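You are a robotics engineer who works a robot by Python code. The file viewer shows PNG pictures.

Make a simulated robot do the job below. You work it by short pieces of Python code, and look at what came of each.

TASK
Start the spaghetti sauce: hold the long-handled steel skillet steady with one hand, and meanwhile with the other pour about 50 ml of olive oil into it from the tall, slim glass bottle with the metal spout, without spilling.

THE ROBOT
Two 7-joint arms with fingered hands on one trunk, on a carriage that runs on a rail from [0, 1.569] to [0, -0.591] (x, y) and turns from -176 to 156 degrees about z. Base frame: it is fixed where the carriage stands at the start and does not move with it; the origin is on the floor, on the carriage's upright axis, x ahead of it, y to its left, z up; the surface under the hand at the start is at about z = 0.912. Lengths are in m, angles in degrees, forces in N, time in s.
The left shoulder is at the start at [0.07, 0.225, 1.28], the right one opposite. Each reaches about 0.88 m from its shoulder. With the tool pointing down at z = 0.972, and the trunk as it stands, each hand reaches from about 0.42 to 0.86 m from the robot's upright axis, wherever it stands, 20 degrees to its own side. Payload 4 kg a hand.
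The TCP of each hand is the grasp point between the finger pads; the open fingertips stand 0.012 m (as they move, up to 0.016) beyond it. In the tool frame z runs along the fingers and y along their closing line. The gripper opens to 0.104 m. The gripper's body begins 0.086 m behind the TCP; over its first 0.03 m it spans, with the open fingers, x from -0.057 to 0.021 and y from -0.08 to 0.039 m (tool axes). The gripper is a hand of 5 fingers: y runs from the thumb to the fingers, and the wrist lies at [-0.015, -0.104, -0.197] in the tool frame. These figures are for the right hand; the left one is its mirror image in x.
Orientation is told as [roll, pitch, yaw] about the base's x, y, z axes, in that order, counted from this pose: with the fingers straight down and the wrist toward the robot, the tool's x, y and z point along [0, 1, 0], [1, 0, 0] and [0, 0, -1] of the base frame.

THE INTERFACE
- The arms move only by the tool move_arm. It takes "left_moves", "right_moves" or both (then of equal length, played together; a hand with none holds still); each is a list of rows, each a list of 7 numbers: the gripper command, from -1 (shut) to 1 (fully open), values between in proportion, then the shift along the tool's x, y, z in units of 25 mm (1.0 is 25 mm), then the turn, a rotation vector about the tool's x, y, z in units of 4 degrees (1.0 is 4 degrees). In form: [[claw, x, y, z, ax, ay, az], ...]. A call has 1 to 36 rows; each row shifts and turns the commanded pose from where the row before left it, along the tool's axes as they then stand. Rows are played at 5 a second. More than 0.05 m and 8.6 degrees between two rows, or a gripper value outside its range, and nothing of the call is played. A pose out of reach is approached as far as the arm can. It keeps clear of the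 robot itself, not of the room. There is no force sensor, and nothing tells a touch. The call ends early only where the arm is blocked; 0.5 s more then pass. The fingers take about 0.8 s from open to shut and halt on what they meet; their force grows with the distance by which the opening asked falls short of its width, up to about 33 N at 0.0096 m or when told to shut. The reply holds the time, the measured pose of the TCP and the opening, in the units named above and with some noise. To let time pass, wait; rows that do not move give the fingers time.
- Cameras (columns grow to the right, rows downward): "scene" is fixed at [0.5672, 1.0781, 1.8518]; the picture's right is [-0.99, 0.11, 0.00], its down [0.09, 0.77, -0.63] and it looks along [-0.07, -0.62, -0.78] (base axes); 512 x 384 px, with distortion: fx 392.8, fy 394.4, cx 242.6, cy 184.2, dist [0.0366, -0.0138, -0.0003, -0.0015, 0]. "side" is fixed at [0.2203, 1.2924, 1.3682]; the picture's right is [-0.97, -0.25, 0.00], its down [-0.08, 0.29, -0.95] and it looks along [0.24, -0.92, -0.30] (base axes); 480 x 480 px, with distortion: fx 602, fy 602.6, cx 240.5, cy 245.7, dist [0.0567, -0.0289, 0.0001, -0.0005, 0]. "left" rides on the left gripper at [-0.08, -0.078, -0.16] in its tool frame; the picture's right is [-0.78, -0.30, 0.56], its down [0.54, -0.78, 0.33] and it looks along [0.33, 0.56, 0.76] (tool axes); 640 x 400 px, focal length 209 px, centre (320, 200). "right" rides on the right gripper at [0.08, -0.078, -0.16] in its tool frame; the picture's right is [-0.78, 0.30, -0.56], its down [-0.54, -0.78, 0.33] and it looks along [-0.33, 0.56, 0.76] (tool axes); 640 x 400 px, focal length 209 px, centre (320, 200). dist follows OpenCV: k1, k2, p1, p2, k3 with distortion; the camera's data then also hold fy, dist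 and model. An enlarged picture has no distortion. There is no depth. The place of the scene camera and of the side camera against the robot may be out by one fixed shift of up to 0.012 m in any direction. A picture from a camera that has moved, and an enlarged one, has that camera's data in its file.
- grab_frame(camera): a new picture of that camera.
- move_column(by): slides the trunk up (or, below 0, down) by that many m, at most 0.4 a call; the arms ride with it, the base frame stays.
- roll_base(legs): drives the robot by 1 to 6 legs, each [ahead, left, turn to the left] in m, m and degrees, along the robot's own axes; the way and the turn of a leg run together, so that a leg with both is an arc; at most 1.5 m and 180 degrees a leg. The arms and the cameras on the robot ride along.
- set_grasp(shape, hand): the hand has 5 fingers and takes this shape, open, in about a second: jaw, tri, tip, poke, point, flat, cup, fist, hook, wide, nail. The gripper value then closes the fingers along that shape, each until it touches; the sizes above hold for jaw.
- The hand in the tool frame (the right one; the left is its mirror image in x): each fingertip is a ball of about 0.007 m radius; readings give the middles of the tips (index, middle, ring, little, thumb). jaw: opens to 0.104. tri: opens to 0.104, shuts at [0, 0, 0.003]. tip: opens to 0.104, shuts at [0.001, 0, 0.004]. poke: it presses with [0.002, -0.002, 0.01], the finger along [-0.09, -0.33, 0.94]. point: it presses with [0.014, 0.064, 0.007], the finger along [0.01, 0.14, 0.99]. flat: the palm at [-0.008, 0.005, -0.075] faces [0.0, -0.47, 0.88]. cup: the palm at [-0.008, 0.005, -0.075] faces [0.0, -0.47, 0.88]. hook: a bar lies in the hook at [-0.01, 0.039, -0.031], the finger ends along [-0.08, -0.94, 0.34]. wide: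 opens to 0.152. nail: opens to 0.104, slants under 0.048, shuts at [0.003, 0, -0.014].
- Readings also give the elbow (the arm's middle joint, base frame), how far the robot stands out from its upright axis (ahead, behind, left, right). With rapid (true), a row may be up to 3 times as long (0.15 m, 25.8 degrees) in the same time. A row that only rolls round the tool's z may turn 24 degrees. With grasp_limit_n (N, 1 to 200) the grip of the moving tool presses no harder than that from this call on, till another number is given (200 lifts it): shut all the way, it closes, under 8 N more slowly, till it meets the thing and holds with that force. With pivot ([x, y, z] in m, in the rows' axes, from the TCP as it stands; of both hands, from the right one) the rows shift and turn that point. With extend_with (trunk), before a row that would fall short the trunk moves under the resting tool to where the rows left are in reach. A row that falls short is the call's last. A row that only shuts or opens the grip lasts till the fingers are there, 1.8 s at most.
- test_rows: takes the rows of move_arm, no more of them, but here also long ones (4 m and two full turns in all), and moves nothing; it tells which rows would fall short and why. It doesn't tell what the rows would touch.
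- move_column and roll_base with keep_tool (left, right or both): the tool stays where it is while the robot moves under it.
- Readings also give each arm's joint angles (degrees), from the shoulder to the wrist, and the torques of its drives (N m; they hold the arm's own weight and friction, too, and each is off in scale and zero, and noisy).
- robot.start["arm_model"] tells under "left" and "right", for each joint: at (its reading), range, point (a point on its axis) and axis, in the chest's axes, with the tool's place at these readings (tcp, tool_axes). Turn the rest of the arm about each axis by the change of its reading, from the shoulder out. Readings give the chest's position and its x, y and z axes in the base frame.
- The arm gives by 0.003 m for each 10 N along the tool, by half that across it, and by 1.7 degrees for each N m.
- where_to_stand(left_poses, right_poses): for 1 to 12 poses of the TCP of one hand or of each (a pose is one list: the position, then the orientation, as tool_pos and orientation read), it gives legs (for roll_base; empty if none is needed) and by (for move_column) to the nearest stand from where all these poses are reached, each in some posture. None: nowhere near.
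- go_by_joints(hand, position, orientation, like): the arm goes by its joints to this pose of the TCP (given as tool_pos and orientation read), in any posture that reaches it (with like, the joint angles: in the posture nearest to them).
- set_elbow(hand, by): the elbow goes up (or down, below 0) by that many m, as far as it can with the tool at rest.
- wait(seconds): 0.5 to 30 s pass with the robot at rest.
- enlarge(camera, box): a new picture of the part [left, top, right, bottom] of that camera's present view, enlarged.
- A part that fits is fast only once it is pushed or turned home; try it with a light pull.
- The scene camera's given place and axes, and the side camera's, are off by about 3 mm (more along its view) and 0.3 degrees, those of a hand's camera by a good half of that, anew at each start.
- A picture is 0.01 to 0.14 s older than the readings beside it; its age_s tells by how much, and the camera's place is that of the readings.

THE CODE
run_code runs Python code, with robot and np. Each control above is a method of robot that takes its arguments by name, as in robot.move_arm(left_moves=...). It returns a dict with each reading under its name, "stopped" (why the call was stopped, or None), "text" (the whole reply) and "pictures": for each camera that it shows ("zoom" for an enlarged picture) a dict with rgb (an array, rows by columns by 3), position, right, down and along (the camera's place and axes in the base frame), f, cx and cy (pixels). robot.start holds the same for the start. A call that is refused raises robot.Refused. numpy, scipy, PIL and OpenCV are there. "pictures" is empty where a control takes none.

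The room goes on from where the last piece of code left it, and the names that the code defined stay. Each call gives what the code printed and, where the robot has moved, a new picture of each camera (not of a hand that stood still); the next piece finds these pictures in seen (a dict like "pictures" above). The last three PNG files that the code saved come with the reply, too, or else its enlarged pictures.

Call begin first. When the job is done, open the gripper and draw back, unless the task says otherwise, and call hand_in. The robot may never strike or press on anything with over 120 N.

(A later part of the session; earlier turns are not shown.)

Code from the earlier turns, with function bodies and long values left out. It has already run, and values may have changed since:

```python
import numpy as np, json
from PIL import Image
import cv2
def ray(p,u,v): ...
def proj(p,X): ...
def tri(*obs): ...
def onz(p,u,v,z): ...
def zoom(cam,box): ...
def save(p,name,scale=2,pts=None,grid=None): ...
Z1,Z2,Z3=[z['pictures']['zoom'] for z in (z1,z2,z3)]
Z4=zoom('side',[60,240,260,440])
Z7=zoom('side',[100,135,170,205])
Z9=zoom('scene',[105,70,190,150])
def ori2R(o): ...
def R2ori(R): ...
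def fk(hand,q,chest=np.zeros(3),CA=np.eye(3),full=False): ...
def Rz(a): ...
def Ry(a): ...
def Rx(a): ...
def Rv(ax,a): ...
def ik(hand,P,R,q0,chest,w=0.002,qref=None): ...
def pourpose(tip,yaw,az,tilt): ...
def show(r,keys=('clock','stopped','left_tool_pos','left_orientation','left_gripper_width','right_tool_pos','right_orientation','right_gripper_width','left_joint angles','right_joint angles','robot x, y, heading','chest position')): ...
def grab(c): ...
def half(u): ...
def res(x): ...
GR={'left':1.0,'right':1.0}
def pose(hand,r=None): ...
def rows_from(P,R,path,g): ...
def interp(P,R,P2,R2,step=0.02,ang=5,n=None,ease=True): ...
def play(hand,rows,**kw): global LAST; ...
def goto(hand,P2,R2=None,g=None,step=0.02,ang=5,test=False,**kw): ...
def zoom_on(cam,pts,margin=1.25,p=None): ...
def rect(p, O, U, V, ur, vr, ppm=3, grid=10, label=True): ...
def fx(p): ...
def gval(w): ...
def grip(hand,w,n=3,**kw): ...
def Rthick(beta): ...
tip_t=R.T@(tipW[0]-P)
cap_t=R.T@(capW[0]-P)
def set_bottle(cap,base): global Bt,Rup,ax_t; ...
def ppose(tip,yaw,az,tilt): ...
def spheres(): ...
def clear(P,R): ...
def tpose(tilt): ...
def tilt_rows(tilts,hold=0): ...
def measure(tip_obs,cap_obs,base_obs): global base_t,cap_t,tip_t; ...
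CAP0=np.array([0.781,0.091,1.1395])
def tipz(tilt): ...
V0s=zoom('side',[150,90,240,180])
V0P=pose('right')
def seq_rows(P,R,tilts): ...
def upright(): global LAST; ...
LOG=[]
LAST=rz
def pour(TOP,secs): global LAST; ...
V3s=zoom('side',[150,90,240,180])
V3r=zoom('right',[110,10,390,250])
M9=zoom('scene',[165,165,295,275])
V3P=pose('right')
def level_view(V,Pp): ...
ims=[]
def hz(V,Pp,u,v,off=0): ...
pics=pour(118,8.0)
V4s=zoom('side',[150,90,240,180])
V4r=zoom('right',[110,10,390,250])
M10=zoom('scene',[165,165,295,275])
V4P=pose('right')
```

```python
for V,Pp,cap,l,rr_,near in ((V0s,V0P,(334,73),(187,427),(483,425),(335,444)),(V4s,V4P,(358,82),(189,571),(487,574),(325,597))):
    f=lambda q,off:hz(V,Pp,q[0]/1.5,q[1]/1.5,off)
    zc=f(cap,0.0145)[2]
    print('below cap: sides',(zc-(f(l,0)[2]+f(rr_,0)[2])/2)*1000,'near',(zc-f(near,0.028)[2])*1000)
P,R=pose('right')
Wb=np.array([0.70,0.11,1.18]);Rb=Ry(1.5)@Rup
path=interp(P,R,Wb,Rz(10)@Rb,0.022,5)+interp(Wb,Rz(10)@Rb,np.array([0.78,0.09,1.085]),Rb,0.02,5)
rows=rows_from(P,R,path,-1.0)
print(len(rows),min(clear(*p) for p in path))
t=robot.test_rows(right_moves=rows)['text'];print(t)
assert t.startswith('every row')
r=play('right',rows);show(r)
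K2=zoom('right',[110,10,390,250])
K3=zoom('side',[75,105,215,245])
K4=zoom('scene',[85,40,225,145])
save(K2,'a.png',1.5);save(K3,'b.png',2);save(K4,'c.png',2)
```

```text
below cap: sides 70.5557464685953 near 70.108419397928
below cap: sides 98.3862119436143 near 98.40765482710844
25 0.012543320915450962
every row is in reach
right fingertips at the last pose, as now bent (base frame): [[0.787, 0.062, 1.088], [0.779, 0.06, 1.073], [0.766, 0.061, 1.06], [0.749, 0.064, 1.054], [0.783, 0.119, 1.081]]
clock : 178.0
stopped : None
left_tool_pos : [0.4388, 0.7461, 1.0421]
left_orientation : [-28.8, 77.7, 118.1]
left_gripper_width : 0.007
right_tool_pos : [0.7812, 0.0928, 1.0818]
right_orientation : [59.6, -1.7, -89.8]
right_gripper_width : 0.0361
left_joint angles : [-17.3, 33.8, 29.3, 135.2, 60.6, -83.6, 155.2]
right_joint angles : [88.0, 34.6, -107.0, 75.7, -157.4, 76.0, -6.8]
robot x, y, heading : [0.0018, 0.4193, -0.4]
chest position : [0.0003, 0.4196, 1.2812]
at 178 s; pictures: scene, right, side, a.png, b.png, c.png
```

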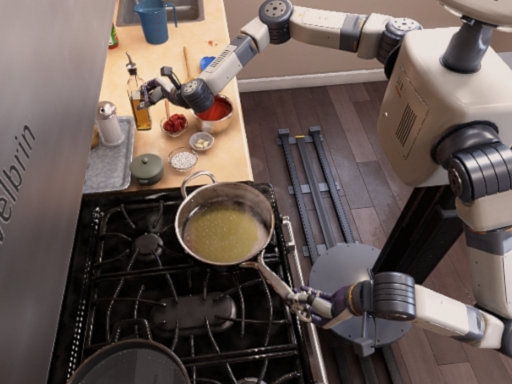

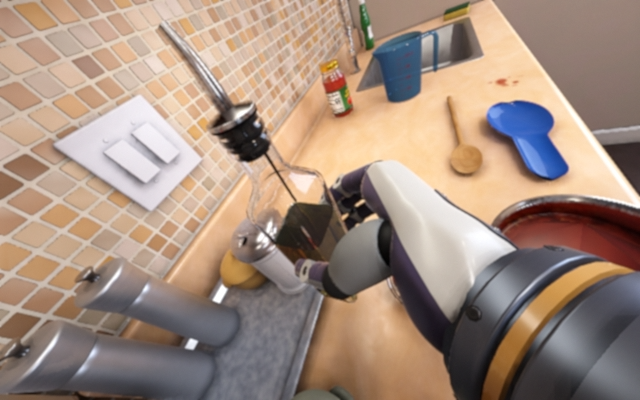

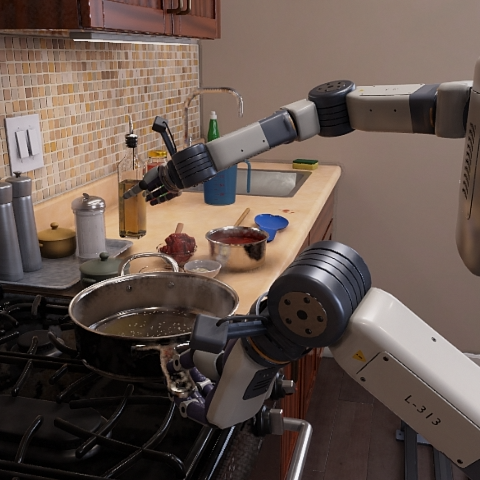

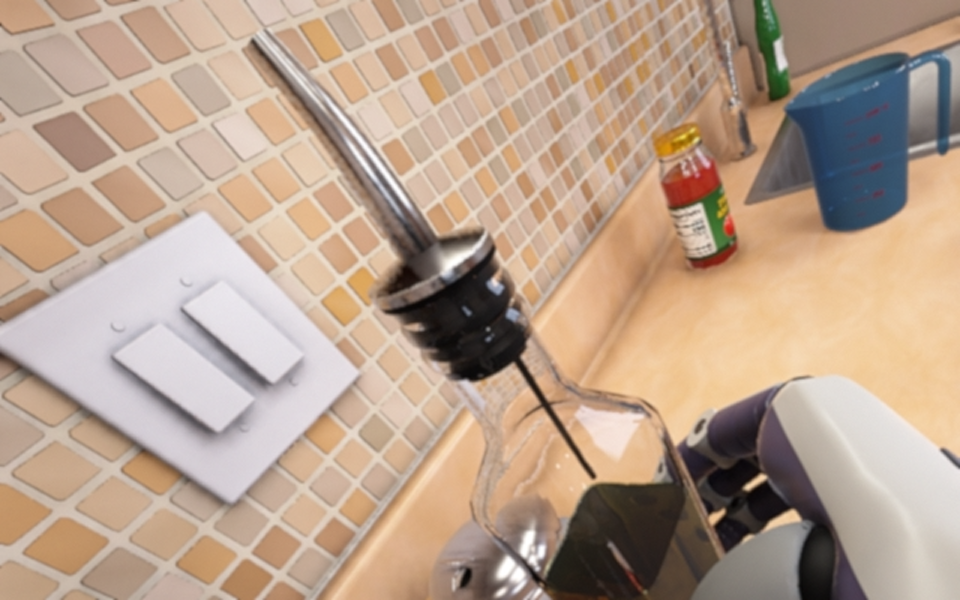

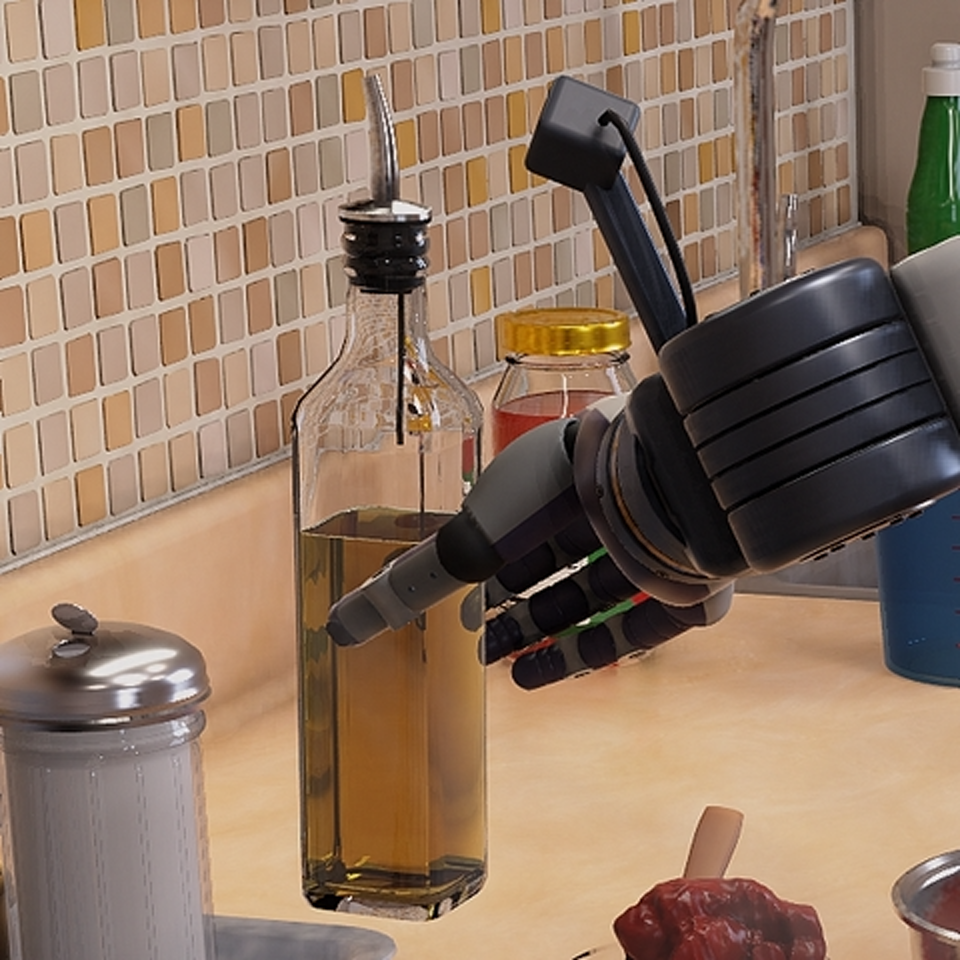

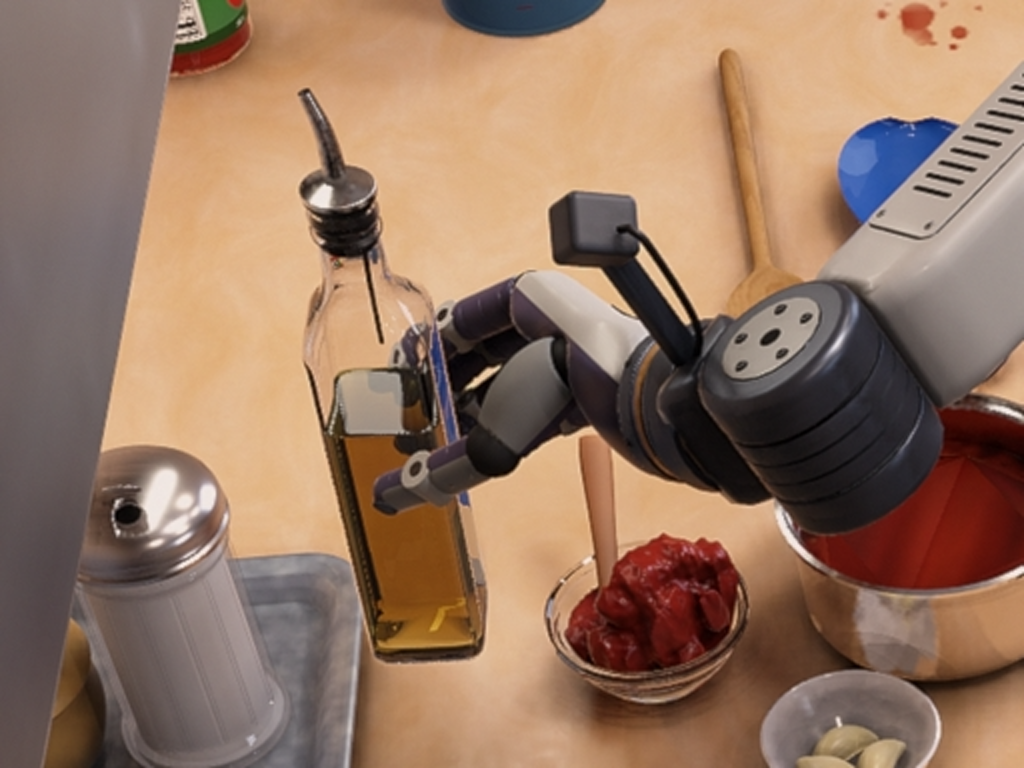

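```python
measure([(K2,260/1.5,39/1.5),(fx(K3),371/2,76/2),(fx(K4),304/2,93/2)],[(K2,432/1.5,267/1.5),(fx(K3),384/2,208/2),(fx(K4),337/2,187/2)],[(fx(K3),396/2,899/2),(fx(K4),425/2,631/2)])
Pd=CAP0-Rup@cap_t
print(Pd,R2ori(Rup))
r=goto('right',Pd+[0,0,0.015],Rup,g=-1.0,step=0.012)
r=goto('right',Pd+[0,0,-0.001],Rup,g=-1.0,step=0.003)
print(r['right_joint torques'])
Y1=zoom('side',[105,185,195,275])
Y2=zoom('scene',[105,70,190,150])
Y3=zoom('side',[100,135,170,205])
save(Y1,'a.png',1.2)
Image.fromarray(np.hstack([Y2['rgb'],Z9['rgb']])).save('b.png')
Image.fromarray(np.hstack([Y3['rgb'],Z7['rgb']])).save('c.png')
```

```text
(array([0.7816, 0.0903, 1.2451]), [0.0014, 0.0023, 0.001]) (array([0.7792, 0.0906, 1.2044]), [0.0005, 0.0021, 0.0018]) (array([0.7883, 0.0931, 0.9808]), [0.0009, 0.0009])
tool [ 0.141   0.0073 -0.0822] [ 0.1046  0.0059 -0.0637] [-0.0835 -0.0032  0.0572] len 0.2238244050820845 lean x,y deg [-2.3352 -0.6356] pitch 32.73934505653199
[0.778  0.0919 1.0169] [ 57.2607  -2.326  -90.    ]
right at [0.7786 0.0899 1.0318] [57.3, -2.6, -90.2] err [ 0.0006 -0.002  -0.0001] 0.34 w 0.0361 q [86.1, 31.8, -112.4, 71.9, -156.0, 73.8, -3.2] elbow [0.3614, 0.029, 1.2475] t 179.9
right at [0.7765 0.0934 1.0167] [57.2, -2.3, -89.7] err [-0.0015  0.0015  0.0008] 0.3 w 0.0361 q [85.5, 31.0, -114.1, 71.1, -155.9, 72.6, -1.4] elbow [0.3672, 0.0343, 1.2467] t 181.6
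[27.13, 2.33, 5.24, -1.97, -2.71, 0.56, 0.2]
at 182 s; pictures: scene, right, side, a.png, b.png, c.png
```

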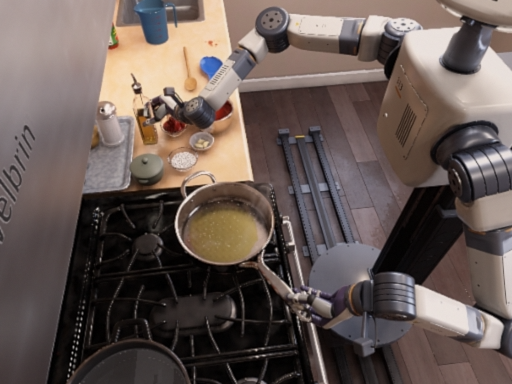

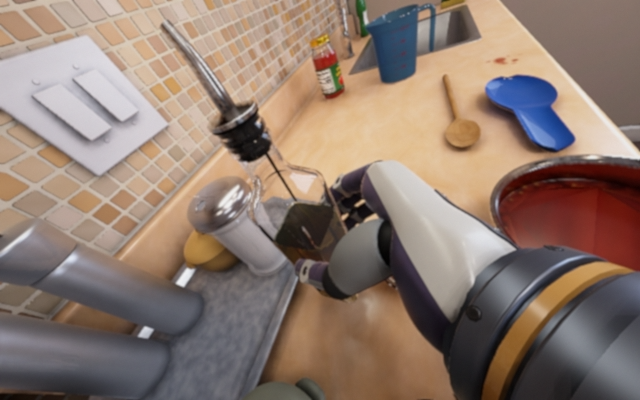

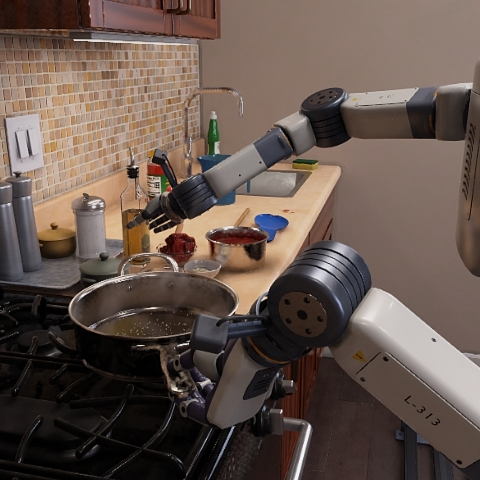

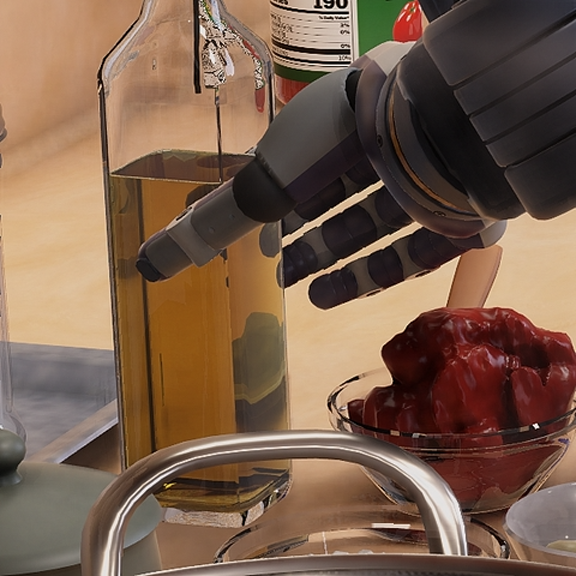

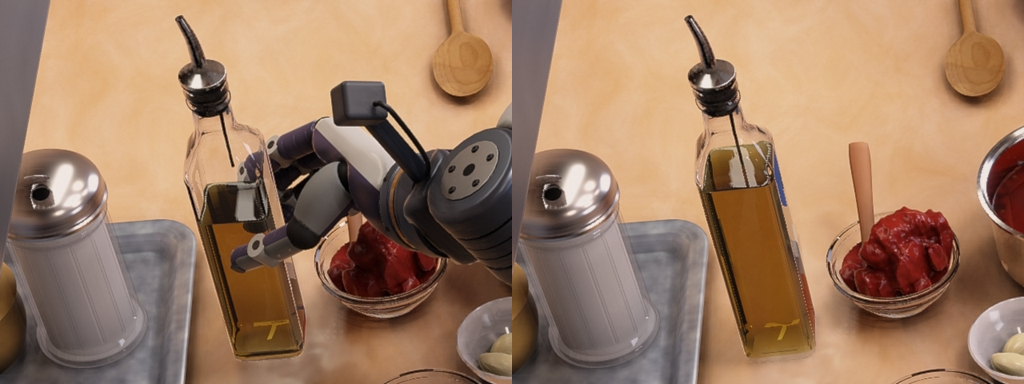

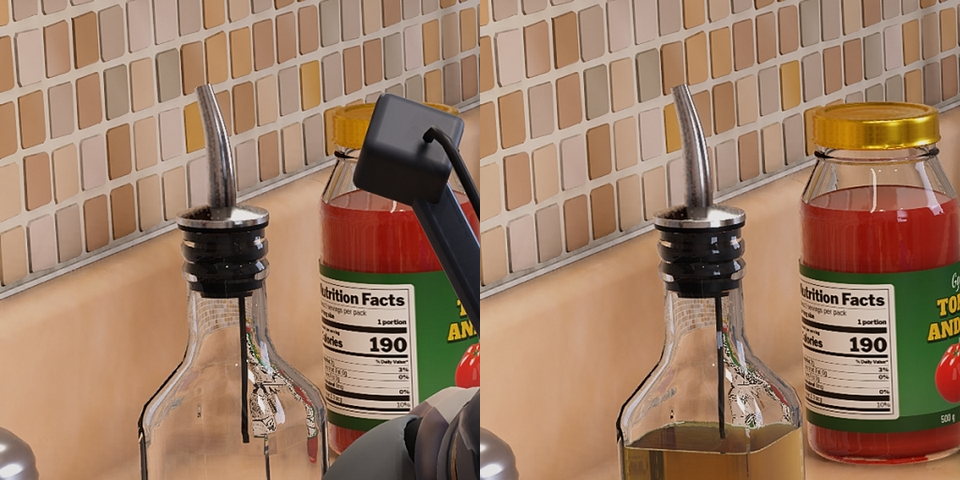

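```python
P,R=pose('right')
play('right',[[-1.0]+list(R.T@np.array([0,0,-0.0012])/0.025)+[0,0,0],[-1.0,0,0,0,0,0,0]])
GR['right']=gval(0.036)
r=grip('right',0.076,n=7)
P,R=pose('right')
r=goto('right',P-R[:,2]*0.12,R,step=0.012)
r=goto('right',[0.56,0.05,1.21],R,g=1.0,step=0.022)
Y1=zoom('side',[100,140,240,280])
Y2=zoom('scene',[80,60,240,200])
Image.fromarray(np.hstack([Y2['rgb'],Z1['rgb']])).save('b.png');save(Y1,'a.png',1.5)
```

```text
right width 0.0763 tips [[0.0066, 0.0449, 0.0035], [-0.0107, 0.0441, 0.004], [-0.0264, 0.046, -0.0002], [-0.0432, 0.0461, -0.014], [-0.0004, -0.0462, 0.0025]] pos [0.7766, 0.0913, 1.0161] [57.2, -2.3, -89.7]
right at [0.6754 0.093  1.0817] [57.3, -2.3, -89.7] err [-0.0003 -0.0004  0.0006] 0.1 w 0.0761 q [93.7, 45.2, -113.7, 102.2, -156.4, 89.1, -0.1] elbow [0.3187, -0.0375, 1.2882] t 188.4
right at [0.5607 0.0517 1.2099] [57.2, -2.3, -89.7] err [ 0.0007  0.0017 -0.0001] 0.0 w 0.0981 q [110.1, 66.2, -108.8, 129.2, -148.4, 100.0, -12.6] elbow [0.2134, -0.1105, 1.3277] t 191.5
at 192 s; pictures: scene, right, side, b.png, a.png
```

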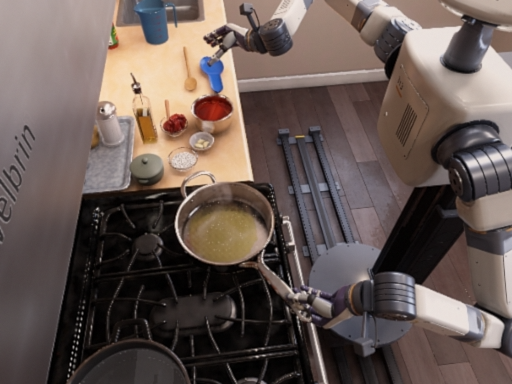

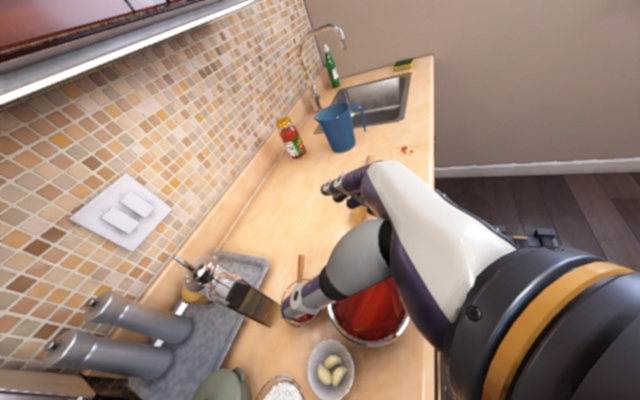

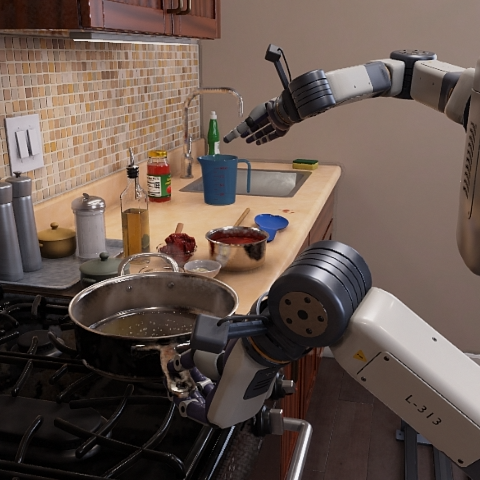

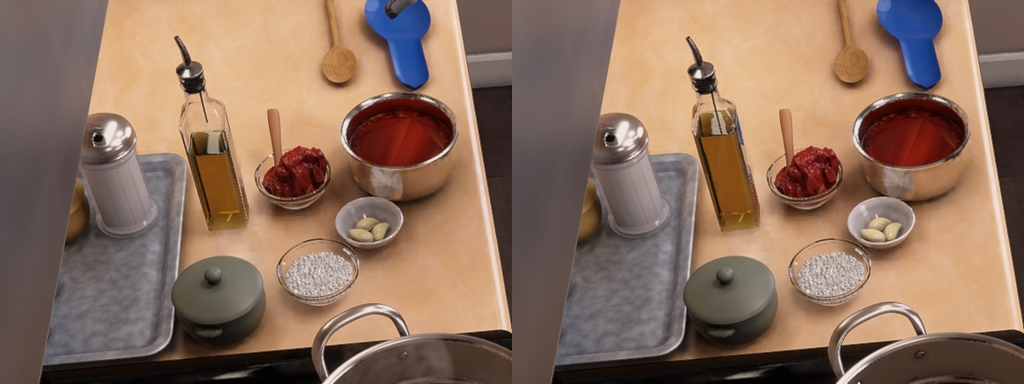

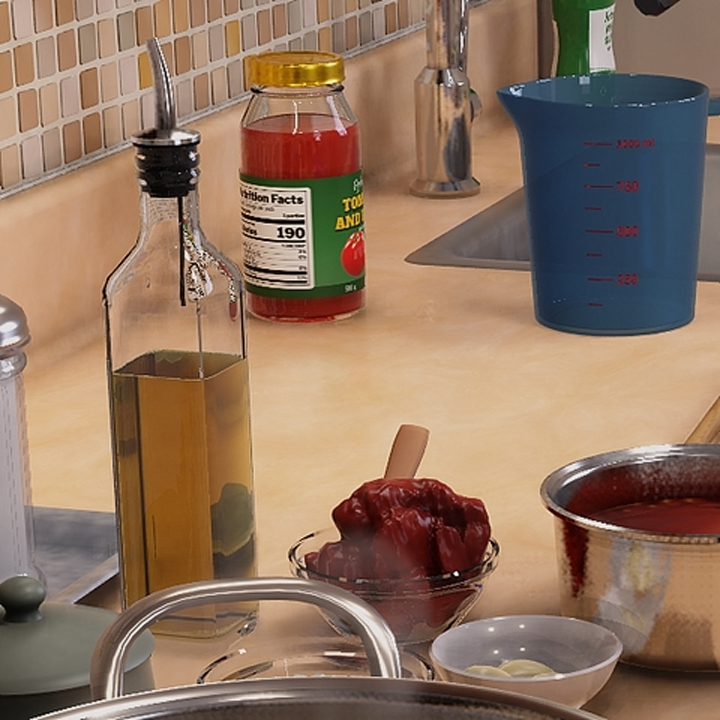

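```python
GR['left']=gval(0.007)
r=grip('left',0.05,n=6)
P,R=pose('left')
r=goto('left',P-R[:,2]*0.11,R,step=0.012)
P,R=pose('left')
r=goto('left',P+[-0.02,0.06,0.10],R,g=1.0,step=0.02)
r=robot.wait(seconds=1.5);LAST=r
Yf=zoom('side',[60,130,220,290])
a=rect(fx(Z2),[0.783,0.113,0.912],[-1,0,0],[0,0,1],(-35,50),(100,240),5)
b=rect(fx(Yf),[0.783,0.113,0.912],[-1,0,0],[0,0,1],(-35,50),(100,240),5)
Image.fromarray(np.hstack([a,b])).save('a.png')
Mf=zoom('scene',[150,160,330,340])
Image.fromarray(np.hstack([Z3['rgb'],Mf['rgb']])).save('b.png')
Sf=zoom('side',[60,240,260,440])
Image.fromarray(np.hstack([Z4['rgb'],Sf['rgb']])).save('c.png')
show(LAST)
```

```text
left width 0.0486 tips [[-0.0055, 0.0321, 0.0041], [0.0111, 0.0318, 0.0043], [0.0274, 0.033, -0.0002], [0.0417, 0.0342, -0.012], [0.0007, -0.0313, 0.0033]] pos [0.4391, 0.7468, 1.0448] [-28.4, 77.6, 118.3]
left at [0.3481 0.8043 1.0648] [-28.4, 77.6, 118.3] err [-0.0001 -0.0009 -0.0008] 0.0 w 0.0486 q [-31.9, 27.6, 55.7, 138.3, 77.9, -89.3, 142.0] elbow [-0.0706, 0.816, 1.0258] t 197.7
left at [0.3272 0.8658 1.1643] [-28.2, 77.8, 118.5] err [-0.0009  0.0015 -0.0005] 0.2 w 0.1039 q [-33.8, 41.9, 75.9, 131.0, 96.8, -98.0, 146.8] elbow [-0.0573, 0.8866, 1.0775] t 199.8
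clock : 201.3
stopped : None
left_tool_pos : [0.327, 0.8658, 1.1642]
left_orientation : [-28.4, 77.8, 118.3]
left_gripper_width : 0.1039
right_tool_pos : [0.5608, 0.0507, 1.2097]
right_orientation : [57.3, -2.3, -89.7]
right_gripper_width : 0.0981
left_joint angles : [-33.8, 41.8, 75.9, 131.0, 96.8, -97.9, 146.8]
right_joint angles : [110.1, 66.4, -108.8, 129.1, -148.4, 99.8, -12.7]
robot x, y, heading : [0.0018, 0.4193, -0.4]
chest position : [-0.0011, 0.4198, 1.281]
at 201 s; pictures: scene, left, side, a.png, b.png, c.png
```

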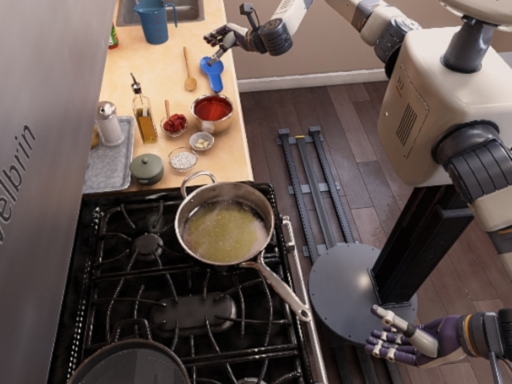

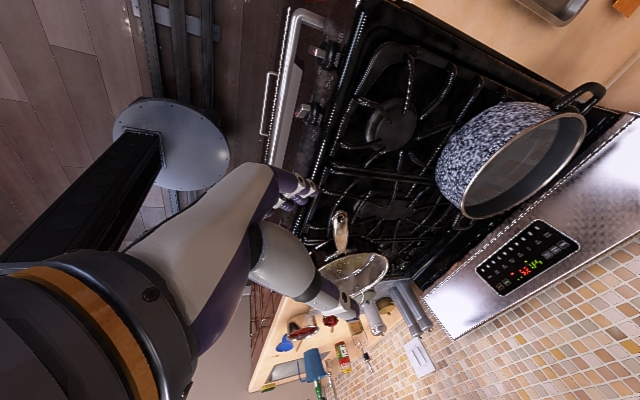

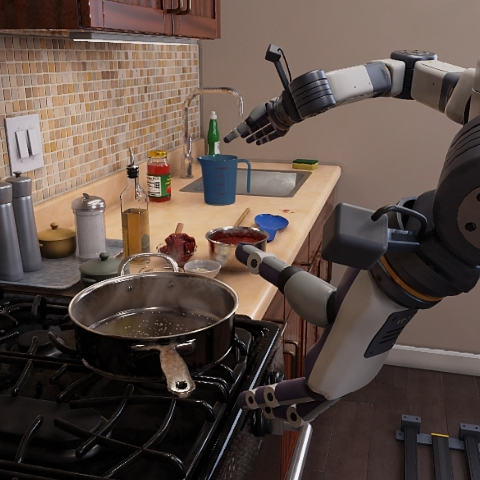

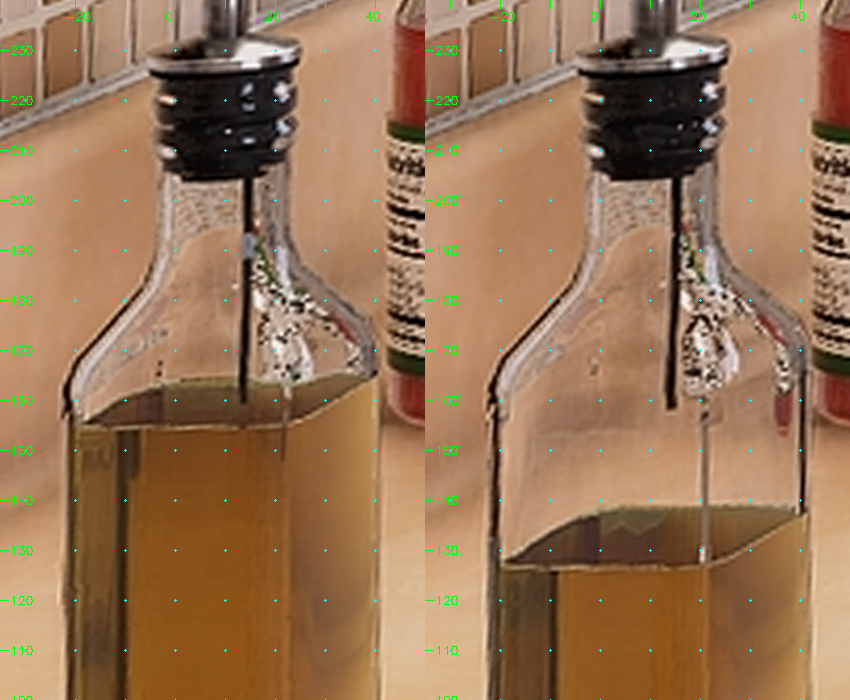

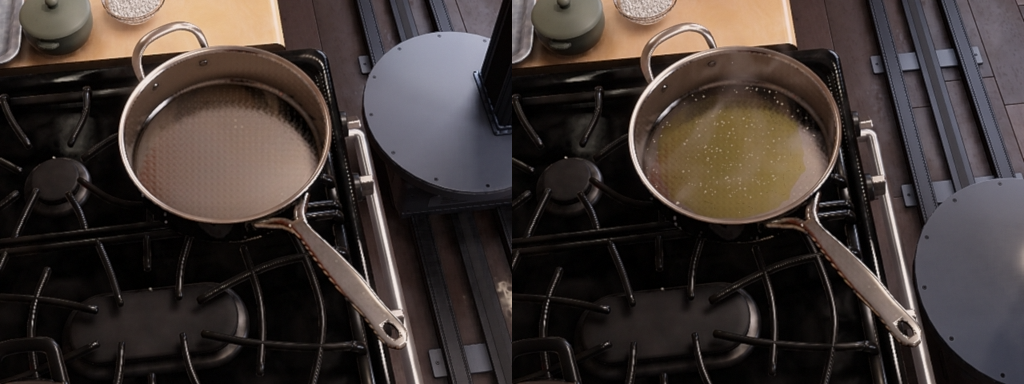

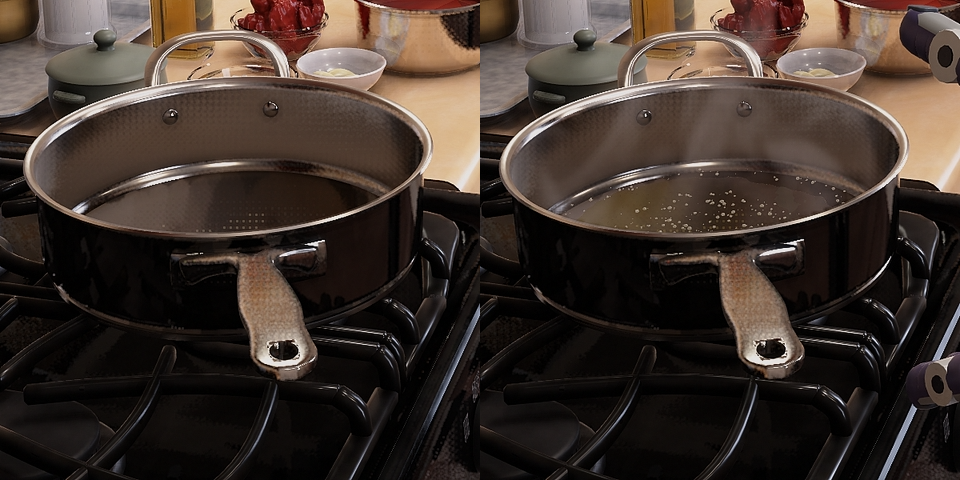

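Request:
hand_in()

```text
Handed in.
```

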